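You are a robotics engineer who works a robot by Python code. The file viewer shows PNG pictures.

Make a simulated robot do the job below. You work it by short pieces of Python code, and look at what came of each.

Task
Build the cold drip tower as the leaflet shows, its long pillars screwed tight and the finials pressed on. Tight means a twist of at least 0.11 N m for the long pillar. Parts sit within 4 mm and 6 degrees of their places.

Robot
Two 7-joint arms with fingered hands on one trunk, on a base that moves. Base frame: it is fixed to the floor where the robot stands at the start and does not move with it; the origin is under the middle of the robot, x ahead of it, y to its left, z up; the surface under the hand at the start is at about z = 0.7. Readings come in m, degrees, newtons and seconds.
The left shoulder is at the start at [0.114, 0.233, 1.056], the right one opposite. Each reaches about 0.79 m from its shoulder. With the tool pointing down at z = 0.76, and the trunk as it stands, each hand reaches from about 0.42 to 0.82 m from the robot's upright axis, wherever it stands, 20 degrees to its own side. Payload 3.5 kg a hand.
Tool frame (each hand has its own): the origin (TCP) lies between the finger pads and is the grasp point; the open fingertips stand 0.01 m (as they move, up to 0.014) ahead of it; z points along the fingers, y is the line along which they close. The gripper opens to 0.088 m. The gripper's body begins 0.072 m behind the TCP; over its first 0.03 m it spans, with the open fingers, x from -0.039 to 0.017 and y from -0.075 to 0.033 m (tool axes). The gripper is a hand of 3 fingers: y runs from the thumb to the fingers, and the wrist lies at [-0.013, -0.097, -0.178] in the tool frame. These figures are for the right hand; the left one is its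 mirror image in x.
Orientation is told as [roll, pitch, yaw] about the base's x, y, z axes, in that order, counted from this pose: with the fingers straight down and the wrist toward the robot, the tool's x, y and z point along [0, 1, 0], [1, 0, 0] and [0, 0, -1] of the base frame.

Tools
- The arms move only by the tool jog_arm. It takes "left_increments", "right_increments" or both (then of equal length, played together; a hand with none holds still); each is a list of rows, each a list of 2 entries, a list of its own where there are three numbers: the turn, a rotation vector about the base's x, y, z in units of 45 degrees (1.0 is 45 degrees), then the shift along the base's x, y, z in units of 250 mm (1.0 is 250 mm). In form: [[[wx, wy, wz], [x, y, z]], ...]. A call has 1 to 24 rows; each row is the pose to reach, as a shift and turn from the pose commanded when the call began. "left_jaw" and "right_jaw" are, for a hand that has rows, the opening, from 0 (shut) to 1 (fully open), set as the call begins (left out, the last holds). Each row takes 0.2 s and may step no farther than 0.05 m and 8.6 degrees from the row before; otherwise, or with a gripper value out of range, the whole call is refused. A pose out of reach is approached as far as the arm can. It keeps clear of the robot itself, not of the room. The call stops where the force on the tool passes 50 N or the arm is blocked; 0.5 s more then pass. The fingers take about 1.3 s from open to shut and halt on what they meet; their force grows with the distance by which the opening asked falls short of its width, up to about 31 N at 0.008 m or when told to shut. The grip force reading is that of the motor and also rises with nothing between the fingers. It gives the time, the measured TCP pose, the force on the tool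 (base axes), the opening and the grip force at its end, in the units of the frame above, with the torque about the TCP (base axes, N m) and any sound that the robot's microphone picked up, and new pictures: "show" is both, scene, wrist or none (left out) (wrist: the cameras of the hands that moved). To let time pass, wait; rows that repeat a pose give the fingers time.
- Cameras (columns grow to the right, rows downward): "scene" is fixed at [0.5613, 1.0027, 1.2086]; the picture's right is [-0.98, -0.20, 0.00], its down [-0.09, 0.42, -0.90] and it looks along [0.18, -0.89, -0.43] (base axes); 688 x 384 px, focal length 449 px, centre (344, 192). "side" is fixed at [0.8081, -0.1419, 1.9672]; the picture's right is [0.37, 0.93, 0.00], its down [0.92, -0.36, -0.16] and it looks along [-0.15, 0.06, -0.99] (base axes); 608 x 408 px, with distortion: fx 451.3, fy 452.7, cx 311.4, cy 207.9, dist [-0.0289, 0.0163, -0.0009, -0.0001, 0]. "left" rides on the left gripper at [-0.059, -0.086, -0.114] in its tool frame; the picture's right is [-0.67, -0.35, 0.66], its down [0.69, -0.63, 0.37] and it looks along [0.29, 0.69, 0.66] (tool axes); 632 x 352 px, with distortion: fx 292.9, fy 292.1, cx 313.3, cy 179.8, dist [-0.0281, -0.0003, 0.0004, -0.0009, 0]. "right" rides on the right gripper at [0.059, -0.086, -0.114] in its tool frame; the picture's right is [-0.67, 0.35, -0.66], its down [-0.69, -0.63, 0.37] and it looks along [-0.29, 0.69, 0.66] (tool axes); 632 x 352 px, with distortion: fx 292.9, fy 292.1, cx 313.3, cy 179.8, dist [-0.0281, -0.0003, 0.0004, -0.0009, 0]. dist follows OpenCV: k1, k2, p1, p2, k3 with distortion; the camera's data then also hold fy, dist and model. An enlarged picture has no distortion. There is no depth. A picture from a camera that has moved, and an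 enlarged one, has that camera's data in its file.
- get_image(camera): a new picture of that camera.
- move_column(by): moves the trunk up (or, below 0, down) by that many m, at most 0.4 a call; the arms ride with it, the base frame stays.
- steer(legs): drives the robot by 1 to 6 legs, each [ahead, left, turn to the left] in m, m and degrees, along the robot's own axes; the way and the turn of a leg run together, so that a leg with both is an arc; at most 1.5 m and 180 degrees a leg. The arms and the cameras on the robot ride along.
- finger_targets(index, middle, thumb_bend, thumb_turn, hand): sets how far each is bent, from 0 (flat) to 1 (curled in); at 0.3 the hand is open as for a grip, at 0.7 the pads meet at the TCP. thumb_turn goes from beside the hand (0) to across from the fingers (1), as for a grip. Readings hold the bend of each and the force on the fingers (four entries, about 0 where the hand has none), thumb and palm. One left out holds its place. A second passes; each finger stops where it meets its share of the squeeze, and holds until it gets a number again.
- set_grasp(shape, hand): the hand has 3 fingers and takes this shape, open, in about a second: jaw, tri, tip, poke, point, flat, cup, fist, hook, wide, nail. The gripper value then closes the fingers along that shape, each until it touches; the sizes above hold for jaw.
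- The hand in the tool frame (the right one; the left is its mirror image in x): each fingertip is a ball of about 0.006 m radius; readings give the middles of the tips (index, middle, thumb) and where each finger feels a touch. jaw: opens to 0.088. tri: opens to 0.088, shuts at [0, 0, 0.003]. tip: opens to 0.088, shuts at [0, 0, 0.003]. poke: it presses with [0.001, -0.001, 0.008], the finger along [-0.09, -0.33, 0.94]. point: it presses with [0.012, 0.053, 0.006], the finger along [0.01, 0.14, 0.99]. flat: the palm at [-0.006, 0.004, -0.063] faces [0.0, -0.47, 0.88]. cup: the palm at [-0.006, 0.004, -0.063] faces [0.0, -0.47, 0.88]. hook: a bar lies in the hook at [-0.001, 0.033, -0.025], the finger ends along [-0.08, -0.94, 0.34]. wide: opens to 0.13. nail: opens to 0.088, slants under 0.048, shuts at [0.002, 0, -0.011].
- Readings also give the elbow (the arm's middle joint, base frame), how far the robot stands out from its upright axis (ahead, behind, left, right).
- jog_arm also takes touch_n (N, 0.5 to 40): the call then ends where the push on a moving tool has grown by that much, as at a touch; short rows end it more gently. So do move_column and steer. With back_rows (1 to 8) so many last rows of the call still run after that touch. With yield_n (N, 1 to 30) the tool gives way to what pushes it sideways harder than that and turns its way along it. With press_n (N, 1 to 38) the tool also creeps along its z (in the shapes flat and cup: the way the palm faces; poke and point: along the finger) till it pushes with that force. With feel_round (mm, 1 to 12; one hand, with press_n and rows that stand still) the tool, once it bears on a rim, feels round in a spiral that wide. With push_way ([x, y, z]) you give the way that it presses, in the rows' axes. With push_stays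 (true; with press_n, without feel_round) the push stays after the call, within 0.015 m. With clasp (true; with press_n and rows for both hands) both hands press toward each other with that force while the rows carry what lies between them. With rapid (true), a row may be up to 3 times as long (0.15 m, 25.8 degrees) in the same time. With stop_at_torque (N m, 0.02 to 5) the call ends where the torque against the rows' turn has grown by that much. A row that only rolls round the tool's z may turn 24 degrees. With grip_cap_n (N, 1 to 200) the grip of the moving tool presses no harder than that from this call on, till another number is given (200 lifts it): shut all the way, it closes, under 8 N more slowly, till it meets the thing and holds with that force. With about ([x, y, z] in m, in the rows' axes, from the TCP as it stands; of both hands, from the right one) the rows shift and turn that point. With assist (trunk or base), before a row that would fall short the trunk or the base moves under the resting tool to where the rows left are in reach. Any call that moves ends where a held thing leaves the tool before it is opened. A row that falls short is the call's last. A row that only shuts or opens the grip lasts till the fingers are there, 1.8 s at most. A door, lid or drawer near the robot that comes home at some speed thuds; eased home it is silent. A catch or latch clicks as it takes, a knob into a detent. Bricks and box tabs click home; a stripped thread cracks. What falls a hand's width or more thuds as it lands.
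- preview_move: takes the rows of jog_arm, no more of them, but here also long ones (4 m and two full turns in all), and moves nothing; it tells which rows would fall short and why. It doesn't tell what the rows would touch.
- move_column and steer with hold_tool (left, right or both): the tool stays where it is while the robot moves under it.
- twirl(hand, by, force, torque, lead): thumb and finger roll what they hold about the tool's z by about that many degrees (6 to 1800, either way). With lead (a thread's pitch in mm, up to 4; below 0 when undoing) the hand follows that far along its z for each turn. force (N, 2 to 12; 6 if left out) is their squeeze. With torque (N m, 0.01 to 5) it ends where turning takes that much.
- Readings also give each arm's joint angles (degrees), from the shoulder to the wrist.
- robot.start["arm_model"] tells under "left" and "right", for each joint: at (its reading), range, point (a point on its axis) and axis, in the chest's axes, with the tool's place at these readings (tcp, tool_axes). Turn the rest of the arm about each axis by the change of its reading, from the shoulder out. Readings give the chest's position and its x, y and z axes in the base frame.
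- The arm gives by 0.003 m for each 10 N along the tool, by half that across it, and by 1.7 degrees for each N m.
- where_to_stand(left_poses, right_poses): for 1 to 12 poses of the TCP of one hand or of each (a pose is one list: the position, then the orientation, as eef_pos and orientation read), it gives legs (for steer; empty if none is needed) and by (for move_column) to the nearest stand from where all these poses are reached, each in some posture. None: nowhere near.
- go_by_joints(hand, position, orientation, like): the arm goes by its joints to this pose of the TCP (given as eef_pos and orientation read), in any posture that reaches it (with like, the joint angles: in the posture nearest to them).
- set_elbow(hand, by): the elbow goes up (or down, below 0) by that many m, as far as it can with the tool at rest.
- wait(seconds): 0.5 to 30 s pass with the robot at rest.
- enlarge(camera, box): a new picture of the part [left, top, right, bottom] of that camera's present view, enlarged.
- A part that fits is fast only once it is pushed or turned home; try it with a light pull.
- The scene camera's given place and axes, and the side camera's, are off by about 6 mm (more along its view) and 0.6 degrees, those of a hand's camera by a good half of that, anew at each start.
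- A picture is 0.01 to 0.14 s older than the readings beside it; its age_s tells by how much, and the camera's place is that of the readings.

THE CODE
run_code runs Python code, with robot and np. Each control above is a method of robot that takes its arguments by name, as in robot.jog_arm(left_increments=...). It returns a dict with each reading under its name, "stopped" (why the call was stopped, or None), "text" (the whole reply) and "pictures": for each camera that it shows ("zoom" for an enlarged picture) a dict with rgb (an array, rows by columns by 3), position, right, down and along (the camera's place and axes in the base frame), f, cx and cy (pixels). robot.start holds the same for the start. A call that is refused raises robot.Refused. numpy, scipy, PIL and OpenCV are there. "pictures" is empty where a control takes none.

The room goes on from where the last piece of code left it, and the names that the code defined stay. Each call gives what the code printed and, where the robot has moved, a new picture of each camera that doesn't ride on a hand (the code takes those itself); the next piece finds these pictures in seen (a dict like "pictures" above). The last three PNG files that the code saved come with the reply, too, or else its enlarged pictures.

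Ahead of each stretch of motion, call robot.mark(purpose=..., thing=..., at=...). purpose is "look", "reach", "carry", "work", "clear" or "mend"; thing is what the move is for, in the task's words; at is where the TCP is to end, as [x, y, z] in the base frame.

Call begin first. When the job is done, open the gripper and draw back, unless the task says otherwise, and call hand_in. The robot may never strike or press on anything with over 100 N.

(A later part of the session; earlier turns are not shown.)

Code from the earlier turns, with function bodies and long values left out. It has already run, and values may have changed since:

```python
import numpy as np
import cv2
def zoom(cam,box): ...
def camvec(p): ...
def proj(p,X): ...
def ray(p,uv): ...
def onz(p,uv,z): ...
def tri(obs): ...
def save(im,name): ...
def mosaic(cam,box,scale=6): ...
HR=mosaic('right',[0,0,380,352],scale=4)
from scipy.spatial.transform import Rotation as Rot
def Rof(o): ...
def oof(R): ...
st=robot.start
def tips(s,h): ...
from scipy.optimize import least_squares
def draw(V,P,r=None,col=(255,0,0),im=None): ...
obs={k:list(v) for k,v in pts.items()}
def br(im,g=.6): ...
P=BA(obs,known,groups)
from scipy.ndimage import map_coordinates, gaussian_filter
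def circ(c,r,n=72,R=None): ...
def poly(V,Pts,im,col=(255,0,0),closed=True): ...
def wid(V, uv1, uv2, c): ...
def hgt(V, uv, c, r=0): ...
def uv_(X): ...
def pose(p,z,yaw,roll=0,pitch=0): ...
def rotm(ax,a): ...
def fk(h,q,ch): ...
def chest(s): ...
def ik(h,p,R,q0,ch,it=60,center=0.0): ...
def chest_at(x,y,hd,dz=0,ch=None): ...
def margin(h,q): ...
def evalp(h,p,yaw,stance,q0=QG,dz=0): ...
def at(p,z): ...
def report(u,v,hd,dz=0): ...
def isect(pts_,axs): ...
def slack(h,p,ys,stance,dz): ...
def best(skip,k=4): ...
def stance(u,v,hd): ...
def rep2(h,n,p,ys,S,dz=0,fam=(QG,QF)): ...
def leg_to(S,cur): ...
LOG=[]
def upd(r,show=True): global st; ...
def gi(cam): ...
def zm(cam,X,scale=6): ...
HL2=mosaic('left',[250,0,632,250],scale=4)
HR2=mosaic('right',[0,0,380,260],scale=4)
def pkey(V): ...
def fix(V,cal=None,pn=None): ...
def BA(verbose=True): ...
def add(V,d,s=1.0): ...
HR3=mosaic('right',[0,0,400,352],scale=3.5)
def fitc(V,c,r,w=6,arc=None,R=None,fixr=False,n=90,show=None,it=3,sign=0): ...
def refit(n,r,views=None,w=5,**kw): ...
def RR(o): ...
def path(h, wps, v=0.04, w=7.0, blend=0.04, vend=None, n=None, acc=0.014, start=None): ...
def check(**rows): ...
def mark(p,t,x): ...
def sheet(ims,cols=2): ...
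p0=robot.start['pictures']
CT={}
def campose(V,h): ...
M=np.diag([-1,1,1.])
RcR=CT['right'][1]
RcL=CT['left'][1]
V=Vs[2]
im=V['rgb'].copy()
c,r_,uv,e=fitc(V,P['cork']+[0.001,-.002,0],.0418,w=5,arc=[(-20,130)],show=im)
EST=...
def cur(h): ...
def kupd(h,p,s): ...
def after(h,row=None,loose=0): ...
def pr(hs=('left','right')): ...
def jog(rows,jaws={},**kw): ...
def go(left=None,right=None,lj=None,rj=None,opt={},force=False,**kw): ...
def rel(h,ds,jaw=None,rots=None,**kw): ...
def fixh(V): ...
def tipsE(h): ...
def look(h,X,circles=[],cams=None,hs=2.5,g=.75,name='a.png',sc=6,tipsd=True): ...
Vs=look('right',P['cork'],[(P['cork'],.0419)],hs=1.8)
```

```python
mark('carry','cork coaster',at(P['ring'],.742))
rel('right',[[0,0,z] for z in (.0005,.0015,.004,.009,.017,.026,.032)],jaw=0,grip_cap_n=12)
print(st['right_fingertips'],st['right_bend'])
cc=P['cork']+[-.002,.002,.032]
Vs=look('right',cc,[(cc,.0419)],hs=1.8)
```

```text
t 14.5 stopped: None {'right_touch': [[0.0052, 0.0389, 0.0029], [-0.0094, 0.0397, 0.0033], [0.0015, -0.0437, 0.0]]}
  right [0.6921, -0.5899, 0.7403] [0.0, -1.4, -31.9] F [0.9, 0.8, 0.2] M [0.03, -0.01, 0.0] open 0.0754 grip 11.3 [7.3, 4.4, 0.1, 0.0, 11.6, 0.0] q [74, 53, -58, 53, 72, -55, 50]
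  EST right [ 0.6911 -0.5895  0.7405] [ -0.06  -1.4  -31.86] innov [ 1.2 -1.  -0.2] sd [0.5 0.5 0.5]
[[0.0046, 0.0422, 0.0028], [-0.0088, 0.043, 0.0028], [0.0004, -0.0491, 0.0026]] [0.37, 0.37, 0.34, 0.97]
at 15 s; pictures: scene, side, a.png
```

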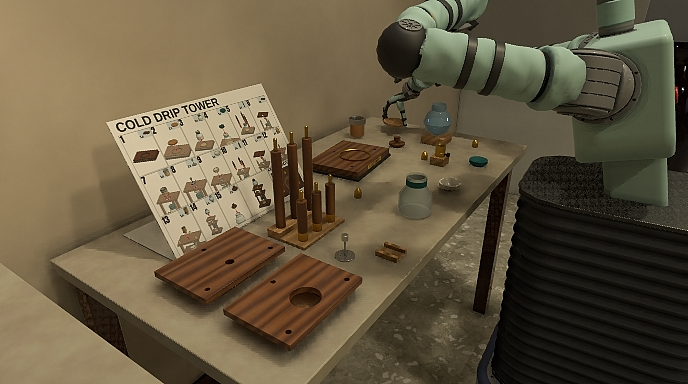

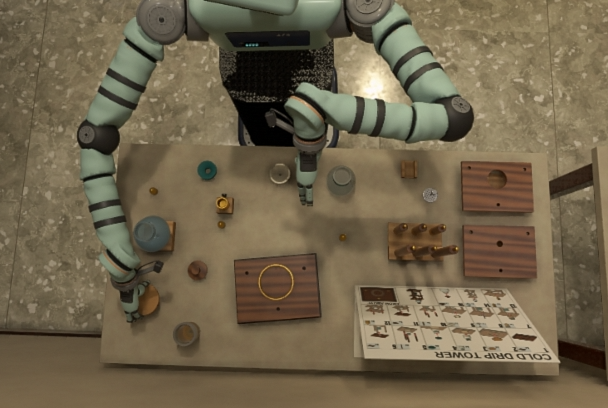

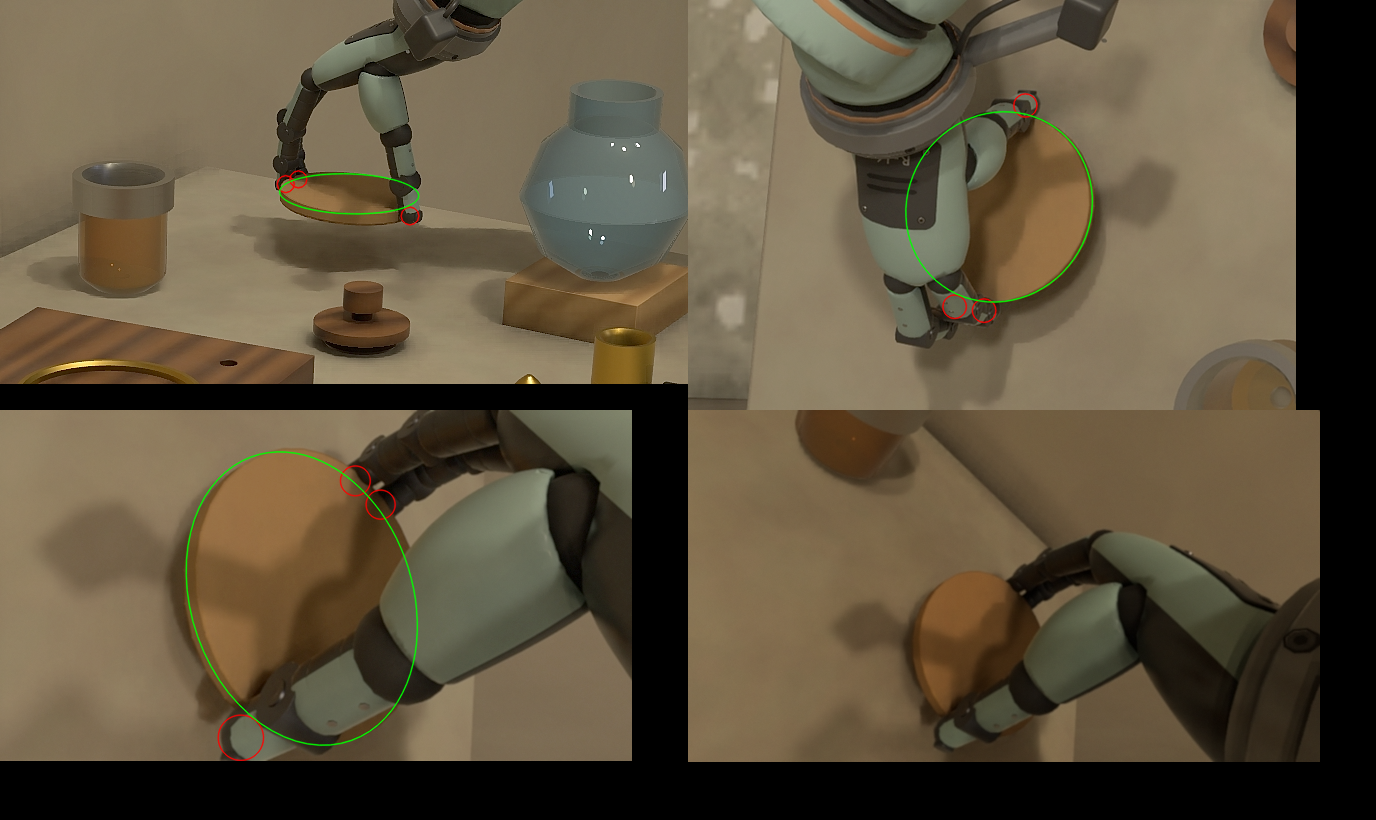

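```python
def edges(V,c,r,R,w,arc=None,n=90,sign=0):
    V=fix(V); im=V.get('sm')
    if im is None: im=V['raw']['sm']=gaussian_filter(V['rgb'].astype(np.float32),(1,1,0))
    H,W=im.shape[:2]
    a=np.linspace(0,2*np.pi,n,endpoint=False) if arc is None else np.concatenate([np.radians(np.linspace(*x,max(8,int(n*abs(x[1]-x[0])/360)))) for x in np.atleast_2d(arc)])
    e=np.c_[np.cos(a),np.sin(a),0*a]; tg=np.c_[-np.sin(a),np.cos(a),0*a]
    u=proj(V,c+r*e@R.T); t=proj(V,c+(r*e+1e-4*tg)@R.T)-u; t/=np.linalg.norm(t,axis=1)[:,None]; nn=np.c_[t[:,1],-t[:,0]]
    nn*=np.sign(((proj(V,c+(r+1e-4)*e@R.T)-u)*nn).sum(1))[:,None]
    s=np.arange(-w-.5,w+.51,.25); Q=u[:,None]+s[None,:,None]*nn[:,None]
    prof=np.stack([map_coordinates(im[...,j],[Q[...,1],Q[...,0]],order=1,mode='nearest') for j in range(3)],-1)
    dg=prof[:,4:]-prof[:,:-4]; g=np.linalg.norm(dg,axis=2) if sign==0 else sign*dg.sum(2); j=g.argmax(1); pt_=u+s[2:-2][j][:,None]*nn
    ok=(u[:,0]>3)&(u[:,0]<W-3)&(u[:,1]>3)&(u[:,1]<H-3)&(g.max(1)>2)
    return V,e[ok],pt_[ok],nn[ok]
def fit3(Vs,c,r,R=None,w=6,arcs=None,tilt=True,it=4,name='a.png',g=.75,signs=None):
    c=np.array(c,float); R=np.eye(3) if R is None else R
    for k in range(it):
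        E=[edges(V,c,r,R,max(2,w/1.6**k),None if arcs is None else arcs[i],sign=0 if signs is None else signs[i]) for i,V in enumerate(Vs)]
        def f(x):
            Rn=Rot.from_rotvec([x[3]*20,x[4]*20,0]).as_matrix()@R if tilt else R
            return np.concatenate([((proj(V,c+x[:3]+r*e@Rn.T)-pt_)*nn).sum(1) for V,e,pt_,nn in E]+[x*100])
        s=least_squares(f,np.zeros(5),loss='cauchy',f_scale=.8,x_scale=1e-3); c=c+s.x[:3]
        if tilt: R=Rot.from_rotvec([s.x[3]*20,s.x[4]*20,0]).as_matrix()@R
    ims=[]
    for V,e,pt_,nn in E:
        im=poly(V,circ(c,r,R=R),br(V['rgb'],g),(255,0,0))
        for q in pt_: cv2.circle(im,(int(q[0]*8),int(q[1]*8)),8,(0,255,0),-1,cv2.LINE_AA,3)
        ims.append(im)
    if name: save(sheet(ims),name)
    print('circle',c.round(4),'normal',R[:,2].round(3),'res',np.median(np.abs(s.fun)).round(2))
    return c,R
def intool(h,X): p,R=cur(h); return R.T@(np.array(X)-p)
c,Rn=fit3(Vs,cc+[0,0,0],.0419,Rot.from_rotvec(np.radians([-3,-1.5,0])).as_matrix(),w=6,arcs=[None,[(-25,140)],[(-20,130),(175,240)]],name='b.png')
off=intool('right',c); nt=cur('right')[1].T@Rn[:,2]; print(off,nt)
def upright(nt,yaw):
    # hand orientation near this yaw that makes the held axis nt (tool frame) point up
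    R=Rof([0,0,yaw]); n=R@nt; ax=np.cross(n,[0,0,1.]); s=np.linalg.norm(ax)
    return (rotm(ax/s,np.arcsin(s)) if s>1e-9 else np.eye(3))@R
print(oof(upright(nt,-22)))
```

```text
circle [ 0.6878 -0.586   0.7423] normal [-0.061  0.002  0.998] res 0.49
[ 0.00124241 -0.00460481 -0.00185828] [-0.0314067  -0.0283435  -0.99910473]
[ -1.800491     1.6241805  -22.02552334]
at 15 s; pictures: b.png
```

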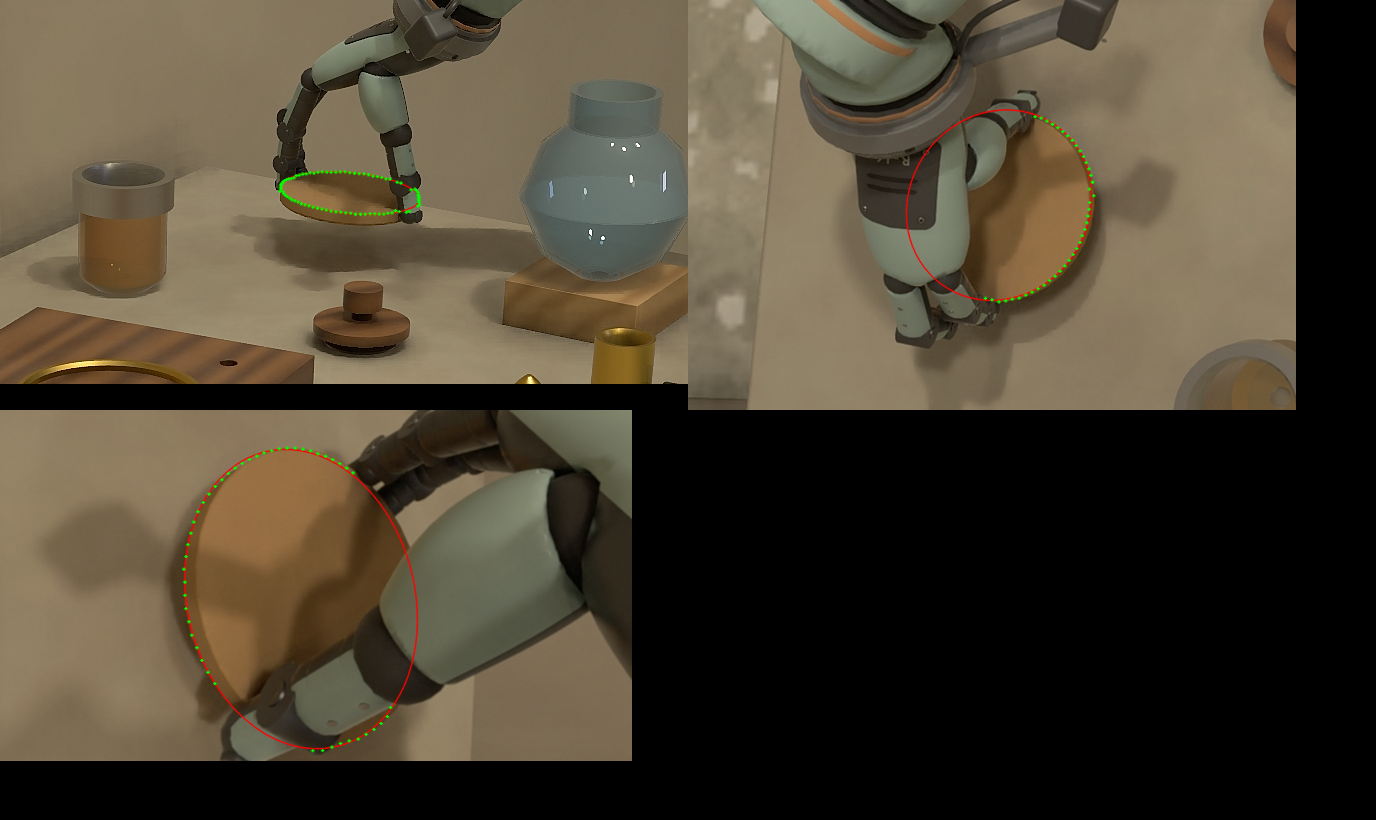

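```python
refit('ring',.0478,w=3); print(tri([(fix(o[0]),o[1]) for o in obs['ring']]))
P['ring']=tri([(fix(o[0]),o[1]) for o in obs['ring']])[0]
RC=P['ring'].copy()
Rg=upright(nt,-20); off=np.array([0.0,-.004,-.002])
tp=at(RC,.7525)-Rg@off
p0_=cur('right')[0]
go(right=[(at(p0_,.825),None,.06),(at(tp,.825),None,.06),(tp,Rg)])
cc=cur('right')[0]+cur('right')[1]@off
Vs=look('right',cc,[(cc,.0419),(RC,.0478)],hs=1.6)
```

```text
ring side [1085.1  850.3] [-0.4 -0.7] r 46.95 e 0.21
ring scene [328.8 385.9] [-0.2 -1.1] r 45.79 e 0.5
(array([ 0.77388072, -0.23934507,  0.73609287]), [3.634666434465971e-06, 3.63466643455798e-06])
rows 16 t 18.8 stopped: None {'right_touch': [[0.0046, 0.0378, 0.0019], [-0.0079, 0.0382, 0.0026], [0.0012, -0.0433, 0.0009]]}
  right [0.7781, -0.2405, 0.7497] [-1.7, 1.6, -20.3] F [0.1, -0.1, 0.3] M [0.01, 0.03, -0.02] open 0.0754 grip 12.2 [7.1, 3.4, 0.0, 0.0, 10.2, 0.0] q [89, 20, -68, 54, 65, -76, 81]
  EST right [ 0.7775 -0.2408  0.7502] [ -1.71   1.58 -20.36] innov [-0.1 -0.  -0.3] sd [0.8 0.8 0.8]
at 19 s; pictures: scene, side, a.png
```

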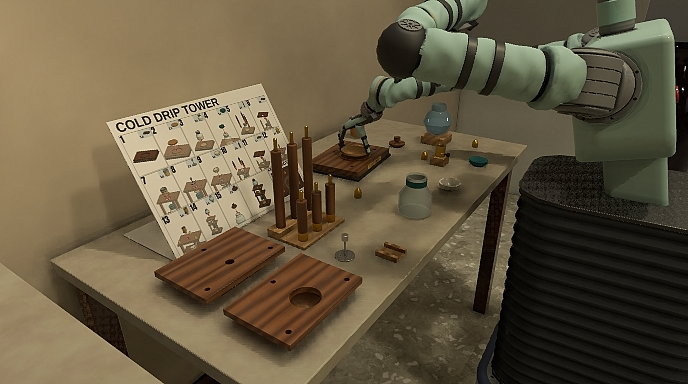

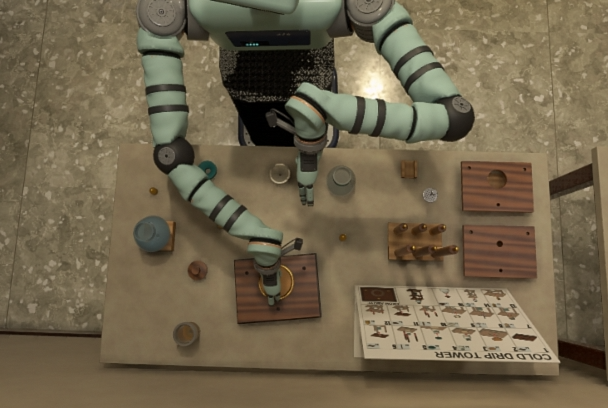

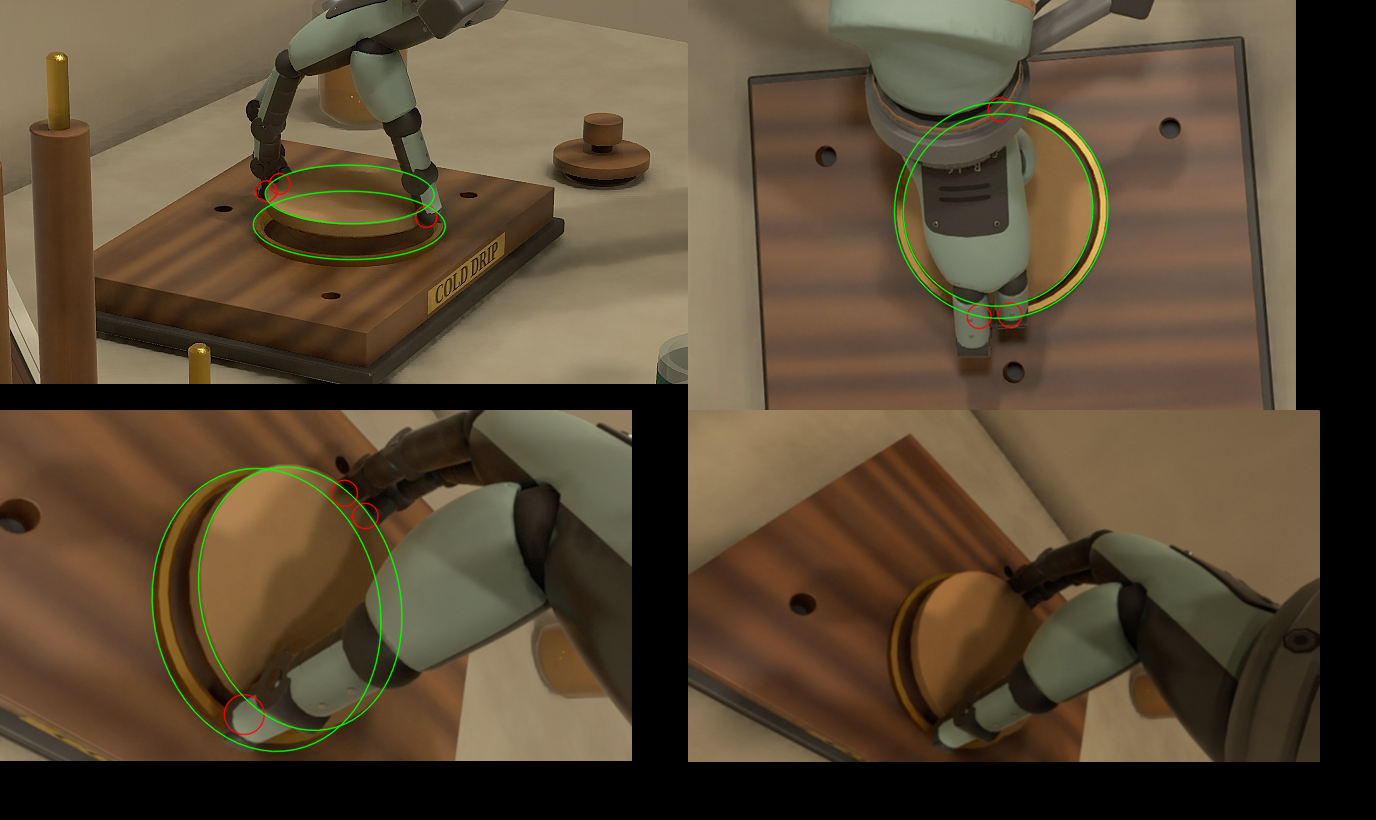

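```python
c,Rn=fit3(Vs,cc,.0419,w=3,arcs=[None,[(0,140)],[(-10,60),(190,240)]],name='b.png',signs=[0,-1,-1])
print((c-RC)*1e3)
d=RC-c; d[2]=0; d=np.clip(d,-.0015,.0015)
rel('right',[d*min(1,(i+1)/2)+[0,0,-.002*(i+1)] for i in range(6)],touch_n=2.5)
cc=cur('right')[0]+cur('right')[1]@off
Vs=look('right',cc,[(RC,.0478)],hs=1.6,tipsd=False)
```

```text
circle [ 0.7736 -0.2393  0.7518] normal [-0.019 -0.008  1.   ] res 0.56
[-0.31622464  0.08621293 15.68078407]
t 20.5 stopped: stopped in row 6 (right hand): the force on the tool changed by as much as was asked; the commanded pose now lies on the row's line, as far along as the tool got {'right_touch': [[0.0051, 0.0379, 0.0024], [-0.0082, 0.0394, 0.0035], [0.0003, -0.0438, 0.0026]], 'stopped in row 6 (right hand)': "the force on the tool changed by as much as was asked; the commanded pose now lies on the row's line, as far along as the tool got"}
  right [0.7781, -0.2424, 0.7446] [-1.7, 1.4, -20.4] F [1.1, -0.1, 0.8] M [0.02, 0.03, 0.01] open 0.0754 grip 11.8 [7.5, 3.8, 0.1, 0.1, 9.8, 0.0] q [89, 20, -69, 53, 64, -75, 81]
  EST right [ 0.7779 -0.2413  0.744 ] [ -1.7    1.45 -20.4 ] innov [ 0.1 -0.9  5.8] sd [0.8 0.8 1.1]
at 20 s; pictures: scene, side, b.png, a.png
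```

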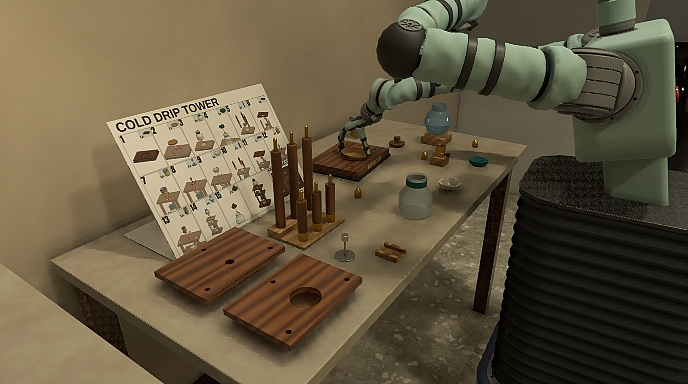

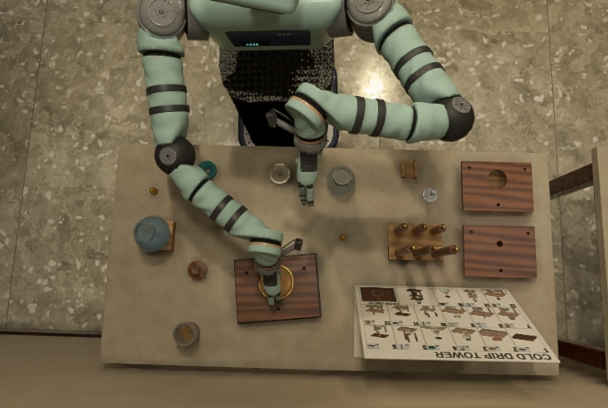

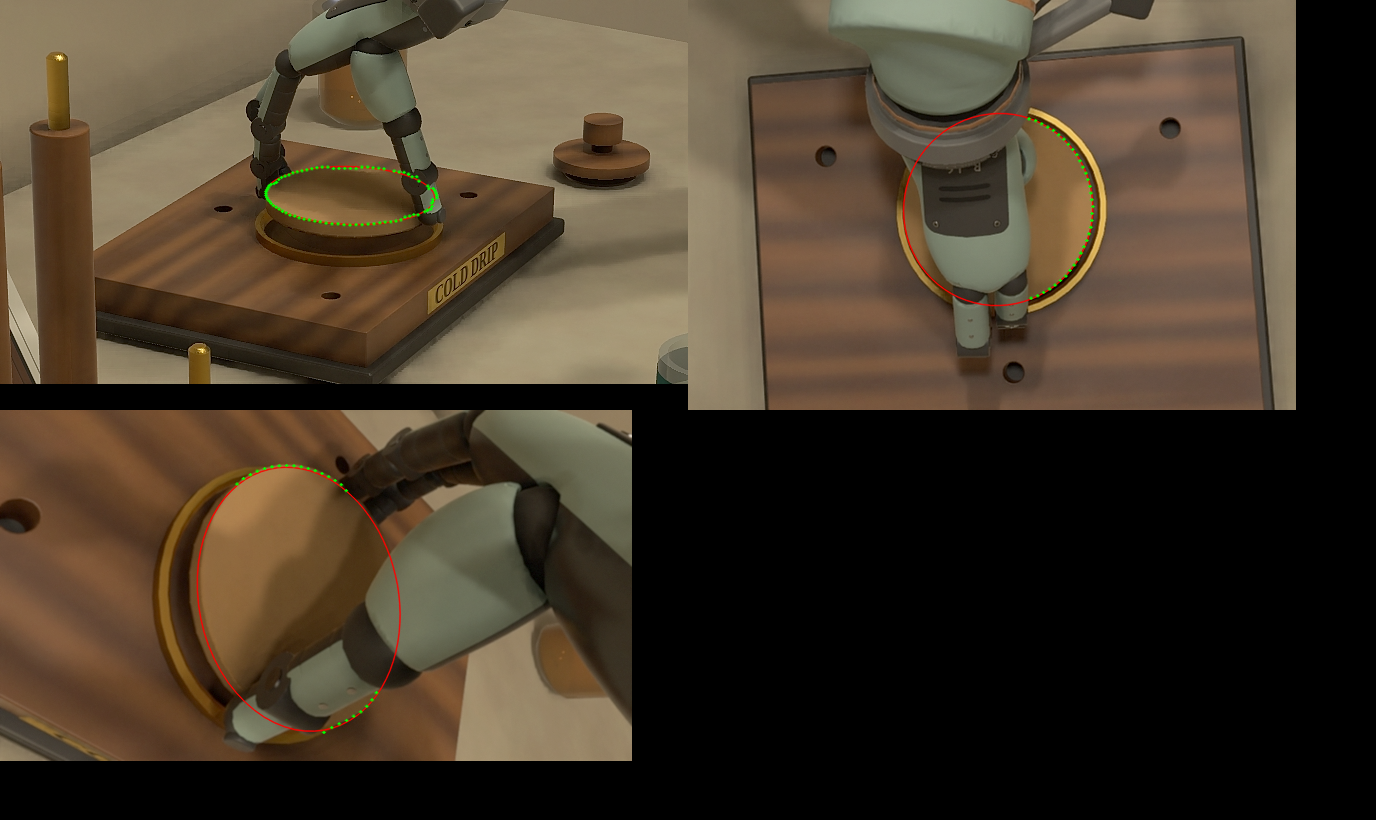

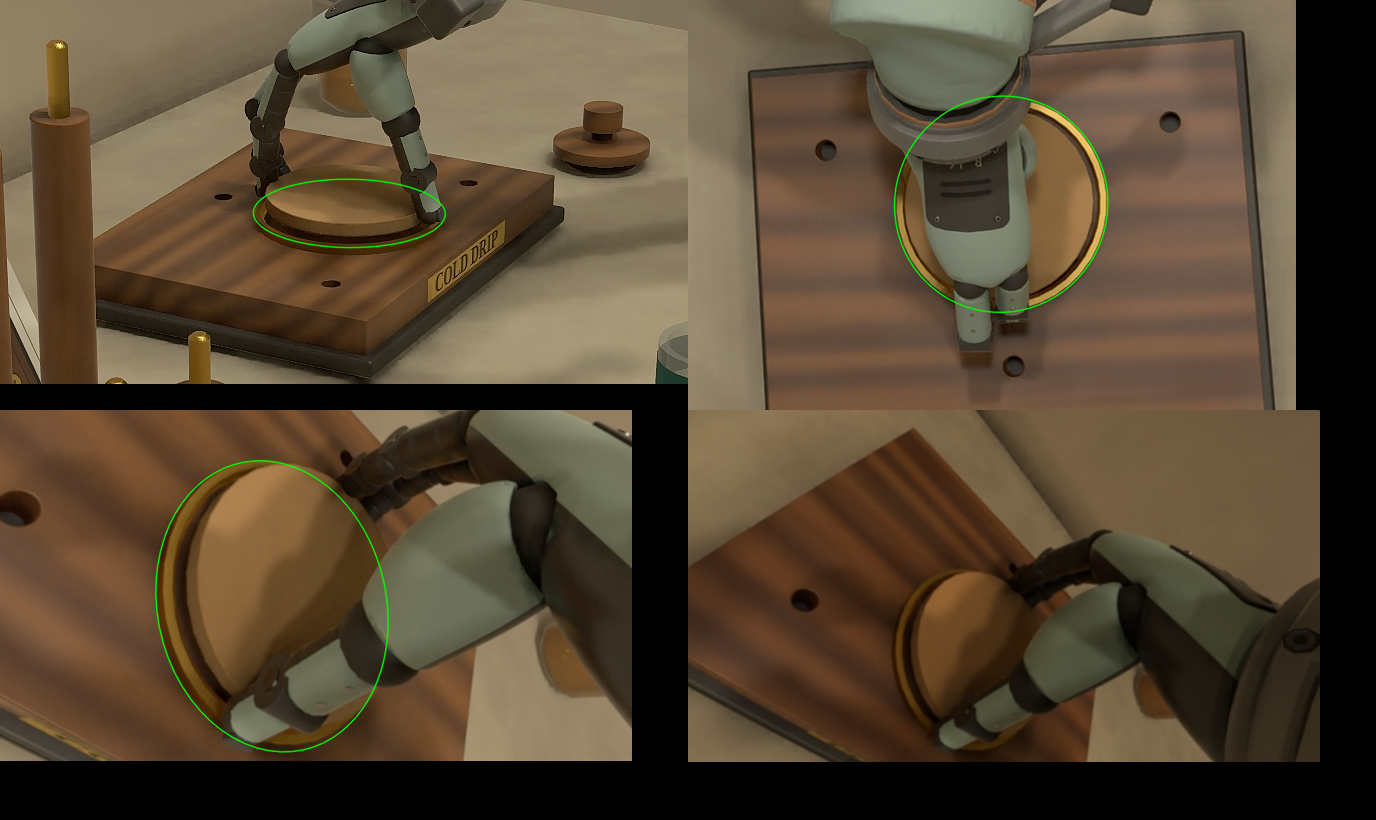

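```python
p0_=cur('right')[0]
mark('clear','cork coaster',p0_+[0,0,.03])
rel('right',[[0,0,0],[0,0,0],[0,0,.001],[0,0,.01],[0,0,.03]],jaw=.72)
Vs=look('right',at(RC,.739),[(at(RC,.739),.0419)],hs=1.6,tipsd=False)
```

```text
t 23.0 stopped: None {}
  right [0.7779, -0.2384, 0.7764] [-1.7, 1.5, -20.4] F [0.6, 0.1, -0.2] M [0.04, 0.01, 0.01] open 0.0907 grip 0.0 [0.0, 0.1, 0.1, 0.0, 0.1, 0.0] q [90, 22, -67, 57, 67, -80, 82]
  EST right [ 0.7778 -0.2405  0.7749] [ -1.71   1.54 -20.43] innov [-0.1  2.1  1.9] sd [0.7 0.7 0.8]
at 23 s; pictures: scene, side, a.png
```

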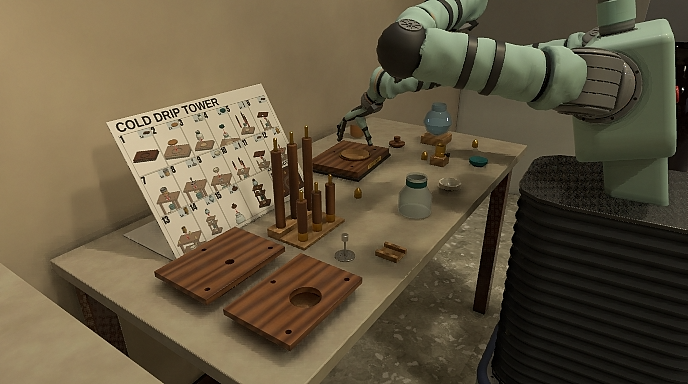

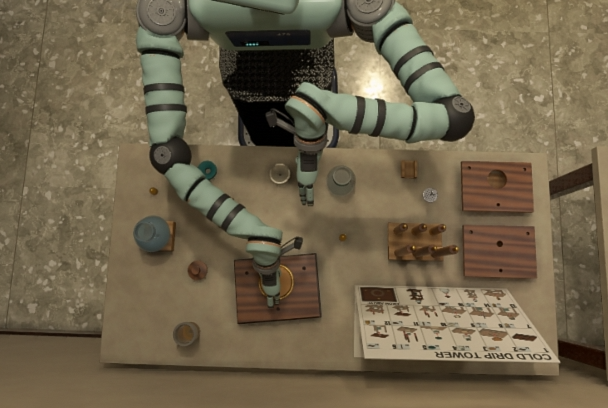

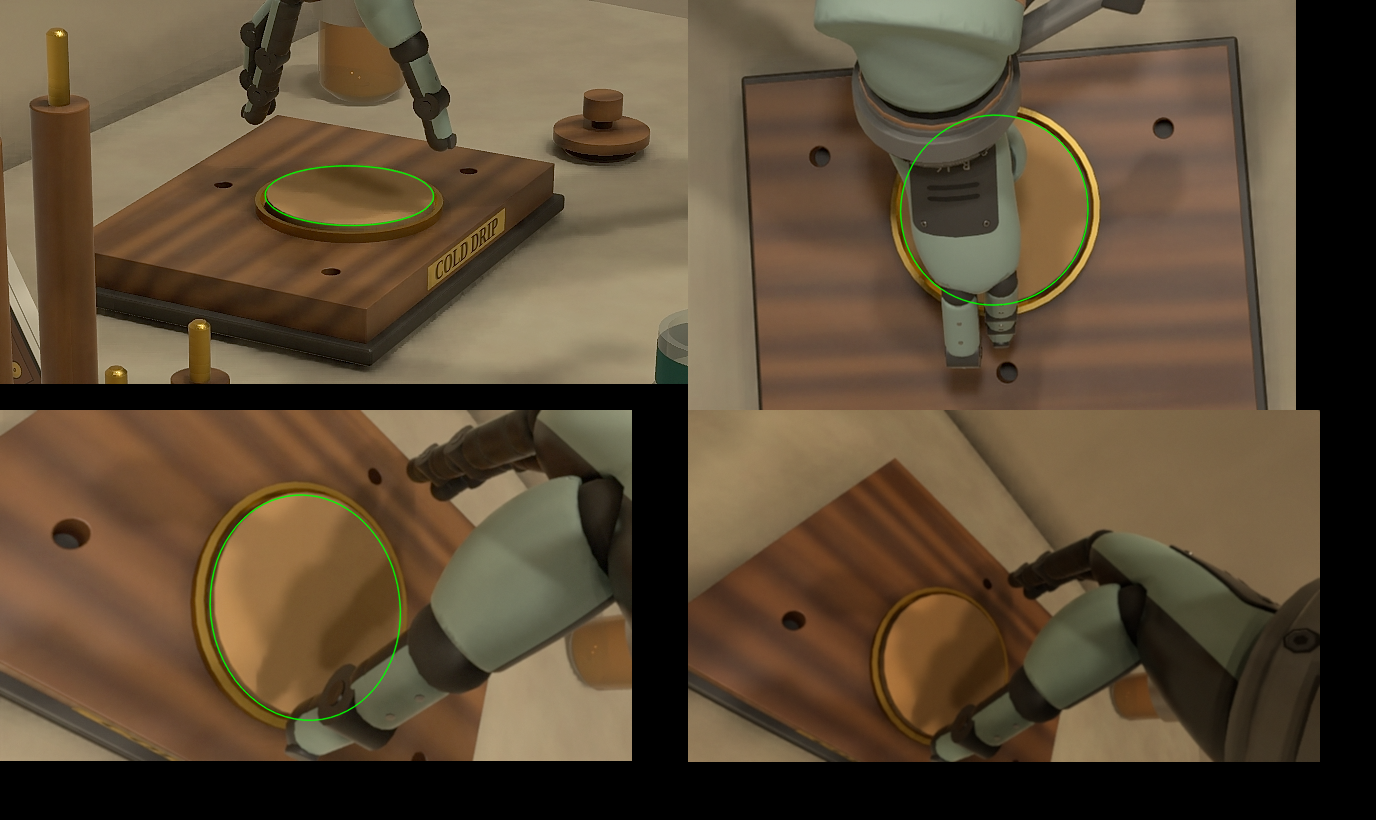

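```python
obs['teal'].append((HR,(365,1046)))
refit('teal',.027,w=3); print(tri([(fix(o[0]),o[1]) for o in obs['teal']]))
refit('carafe',.0245,w=3); print(tri([(fix(o[0]),o[1]) for o in obs['carafe']]))
refit('dish',.029,w=3); print(tri([(fix(o[0]),o[1]) for o in obs['dish']]))
for n in ['teal','carafe','dish']: P[n]=tri([(fix(o[0]),o[1]) for o in obs[n]])[0]
p0_=cur('right')[0]
for y in (20,30,40,50):
    rows=path('right',[(at(p0_,.84),None,.06),(at(P['teal'],.84),None,.06),(at(P['teal'],.715),y)]); print(y,len(rows),check(right=rows))
for y in (-50,-60,-70,-80,-90):
    rows=path('left',[(at(P['carafe'],.90),None,.06),(at(P['carafe'],.78),y)]); print(y,len(rows),check(left=rows))
```

```text
teal side [669.  179.1] [-1.  -0.9] r 26.9 e 0.24
teal scene [1071.2  415.9] [-0.3  0.9] r 26.82 e 0.24
teal right [ 367.8 1046.4] [2.8 0.4] r 26.89 e 0.25
(array([ 0.4087619 , -0.31368903,  0.71960076]), [0.00023643776769527854, 0.00015967325513806943, 0.00011213752361080267])
carafe side [132.6 214.5] [0.6 0.5] r 25.1 e 0.51
carafe scene [701.2 517. ] [-0.3 -1. ] r 24.48 e 0.24
carafe left [804.6 643.3] [-4.4  0.3] r 24.42 e 0.24
(array([0.57921549, 0.02757749, 0.79496005]), [0.0005880652275181409, 0.0008108440391799641, 0.0011862652387421727])
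dish side [1107.7  201.3] [-0.3 -0.7] r 28.95 e 0.22
dish scene [899.7 552.5] [-0.3  0.5] r 28.87 e 0.22
(array([ 0.49497275, -0.12421533,  0.72080208]), [0.00018927159131779665, 0.00018927159131783205])
PREVIEW right hand would fall short: row 11, 12, 13 (row 11: joint 4 at its end (1 is at the shoulder); short by 0.006 m and 0.0 degrees; another posture of the arm reaches the last pose; with assist the robot looks for a place from which the rows are in reach)
right fingertips at the last pose, as now bent (base frame): [[0.454, -0.292, 0.712], [0.462, -0.304, 0.712], [0.359, -0.332, 0.714]]
20 17 False
PREVIEW right hand would fall short: row 12 (row 12: joint 4 at its end (1 is at the shoulder); short by 0.011 m and 1.0 degrees; another posture of the arm reaches the last pose; with assist the robot looks for a place from which the rows are in reach)
right fingertips at the last pose, as now bent (base frame): [[0.45, -0.284, 0.712], [0.459, -0.295, 0.712], [0.363, -0.34, 0.714]]
30 17 False
40 17 True
50 17 True
-50 10 True
-60 10 True
-70 11 True
-80 13 True
-90 14 True
at 23 s; pictures: scene, side
```

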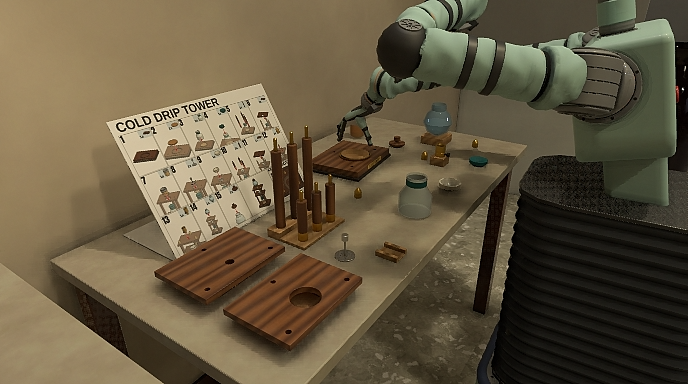

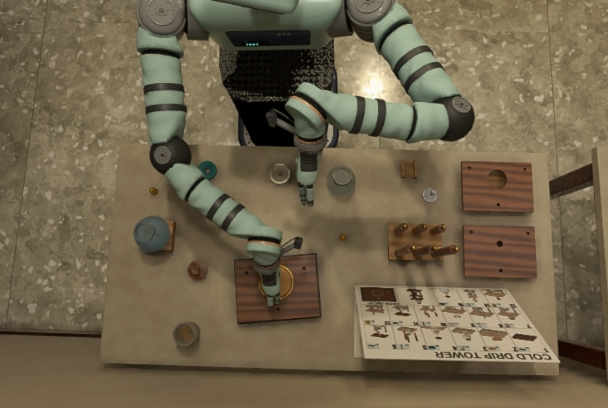

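```python
mark('reach','teal funnel lid',at(P['teal'],.718))
go(right=[(at(p0_,.83),None,.06),(at(P['teal'],.83),None,.07),(at(P['teal'],.74),45)],rj=.58)
print(st['right_fingertips'],st['right_elbow'])
CF=at(P['carafe'],.784)+[0,-.0003,0]
mark('reach','carafe',CF)
go(left=[(at(CF,.88),None,.08),(CF,-62)])
Vs=look('left',CF,[(P['carafe'],.0245)],hs=1.6)
Vr=look('right',P['teal'],[(P['teal'],.027)],hs=1.6,name='b.png')
```

```text
rows 16 t 27.2 stopped: None {}
  right [0.4091, -0.3143, 0.7383] [0.1, 0.1, 45.3] F [0.2, 0.6, -0.8] M [0.01, 0.01, -0.03] open 0.0756 grip 0.1 [0.0, 0.0, 0.0, 0.0, 0.0, 0.1] q [47, 88, -58, 135, 82, -38, 5]
  EST right [ 0.4092 -0.3138  0.7392] [ 0.08  0.1  45.27] innov [ 0.8 -0.2 -1.4] sd [0.8 0.8 0.8]
[[0.0044, 0.0427, 0.0029], [-0.0088, 0.0445, 0.0028], [-0.0006, -0.0447, 0.0024]] [0.1342, -0.5492, 1.025]
rows 10 t 29.7 stopped: None {}
  left [0.5801, 0.0272, 0.7839] [0.1, -0.1, -62.1] F [0.4, -0.2, 0.8] M [0.03, 0.01, -0.01] open 0.0876 grip 0.0 [0.0, 0.0, 0.0, 0.1, 0.0, 0.1] q [32, 61, -23, 138, 77, -85, 46]
  EST left [0.5797 0.0274 0.784 ] [ 3.000e-02 -5.000e-02 -6.219e+01] innov [ 0.9  0.2 -0.1] sd [0.8 0.8 0.8]
at 30 s; pictures: scene, side, a.png, b.png
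```

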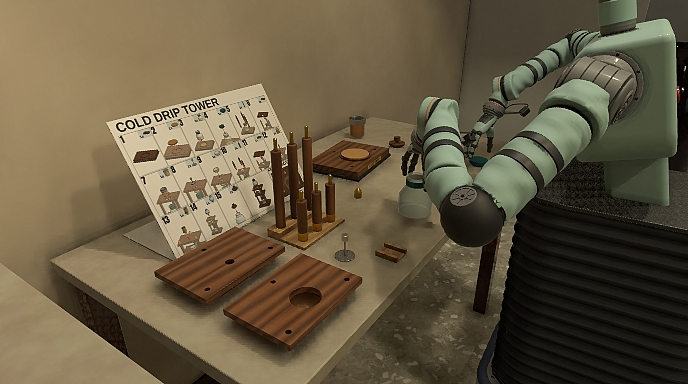

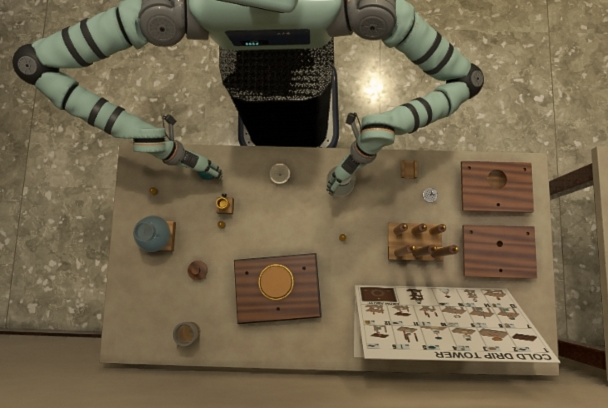

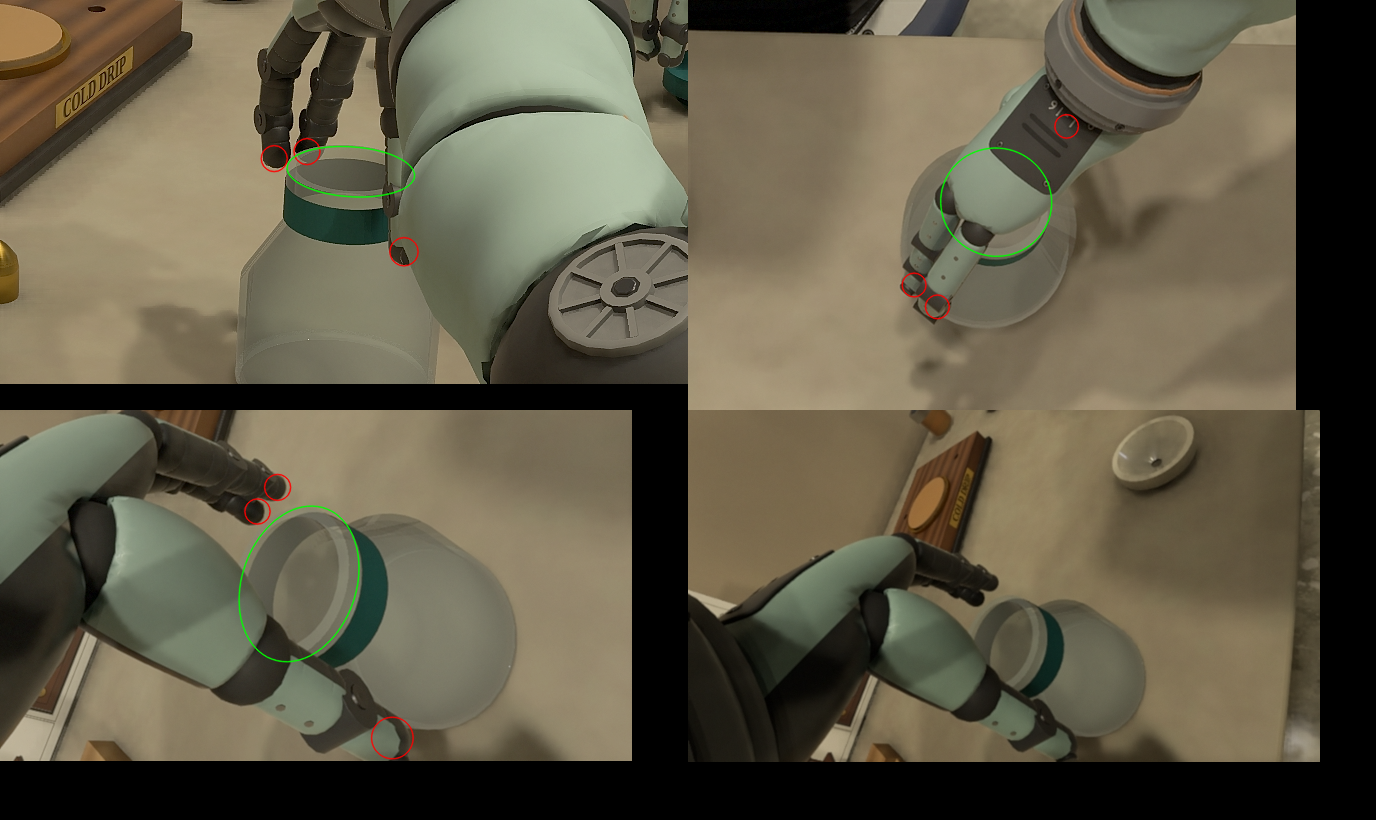

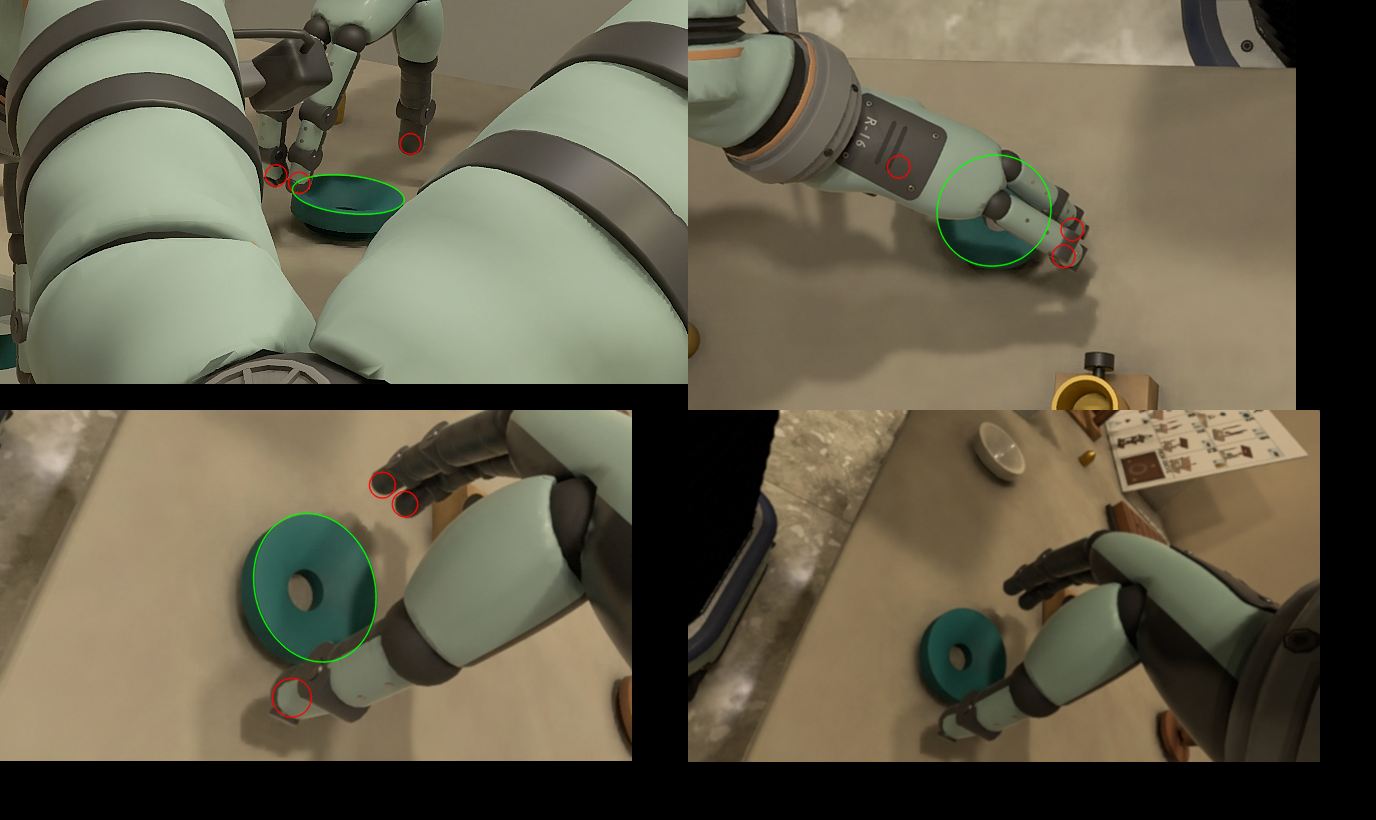

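```python
rel('left',[[0,0,0]],jaw=0,grip_cap_n=16)
print(st['left_fingertips'])
assert .04<st['left_opening']<.055
tpz=np.array(st['left_fingertips']); 
def ctr(tp,r):
    tp=np.array(tp)[:,:2]; s=least_squares(lambda x:np.linalg.norm(tp-x[:2],axis=1)-x[2],[0,0,r+.005]); return s.x
print('centre by tips',ctr(tpz,.0245))
tp=at(RC,.8205+.012); mark('carry','carafe',at(RC,.8205))
p0_=cur('left')[0]
go(left=[(at(p0_,.875),None,.06),(at(tp,.875),None,.04),(tp,-55)],opt=dict(v=.036))
cc=cur('left')[0]+[0,0,.011]
Vs=look('left',cc-[0,0,.04],[(cc,.0245),(cc-[0,0,.093],.04),(at(RC,.7385),.0419)],hs=1.4,sc=4.5,tipsd=False)
```

```text
t 32.4 stopped: None {'left_mean force': [0.07, -0.05, 0.05], 'left_touch': [[-0.0047, 0.0257, 0.0027], [0.0082, 0.0227, 0.0027], [0.0002, -0.0227, 0.0019]], 'right_mean force': [0.03, -0.03, 0.03]}
  left [0.5785, 0.029, 0.7855] [-0.1, 0.0, -62.1] F [-0.4, 0.2, -1.7] M [-0.01, 0.02, 0.01] open 0.0401 grip 15.9 [10.4, 5.0, 0.0, 0.1, 15.7, 0.0] q [32, 61, -23, 138, 78, -86, 47]
  EST left [0.5793 0.0277 0.7845] [-1.500e-01  3.000e-02 -6.213e+01] innov [-1.2  0.8  1.5] sd [0.7 0.7 0.7]
[[-0.0049, 0.0281, 0.0024], [0.0101, 0.0274, 0.0028], [0.0001, -0.0265, 0.0023]]
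centre by tips [0.00135839 0.00114418 0.0276728 ]
rows 15 t 36.4 stopped: None {'left_touch': [[-0.0047, 0.0257, 0.0022], [0.0076, 0.0234, 0.0028], [0.0004, -0.0231, 0.0022]]}
  left [0.7741, -0.2381, 0.8328] [0.1, -0.1, -55.0] F [-0.3, -0.3, -2.3] M [-0.04, 0.01, -0.02] open 0.04 grip 16.3 [10.6, 4.9, 0.1, 0.0, 15.4, 0.1] q [84, 20, -41, 60, 72, -79, 33]
  EST left [ 0.7739 -0.2392  0.8332] [ 3.000e-02 -8.000e-02 -5.508e+01] innov [-0.   0.3  1.4] sd [0.8 0.8 0.8]
at 36 s; pictures: scene, side, a.png
```

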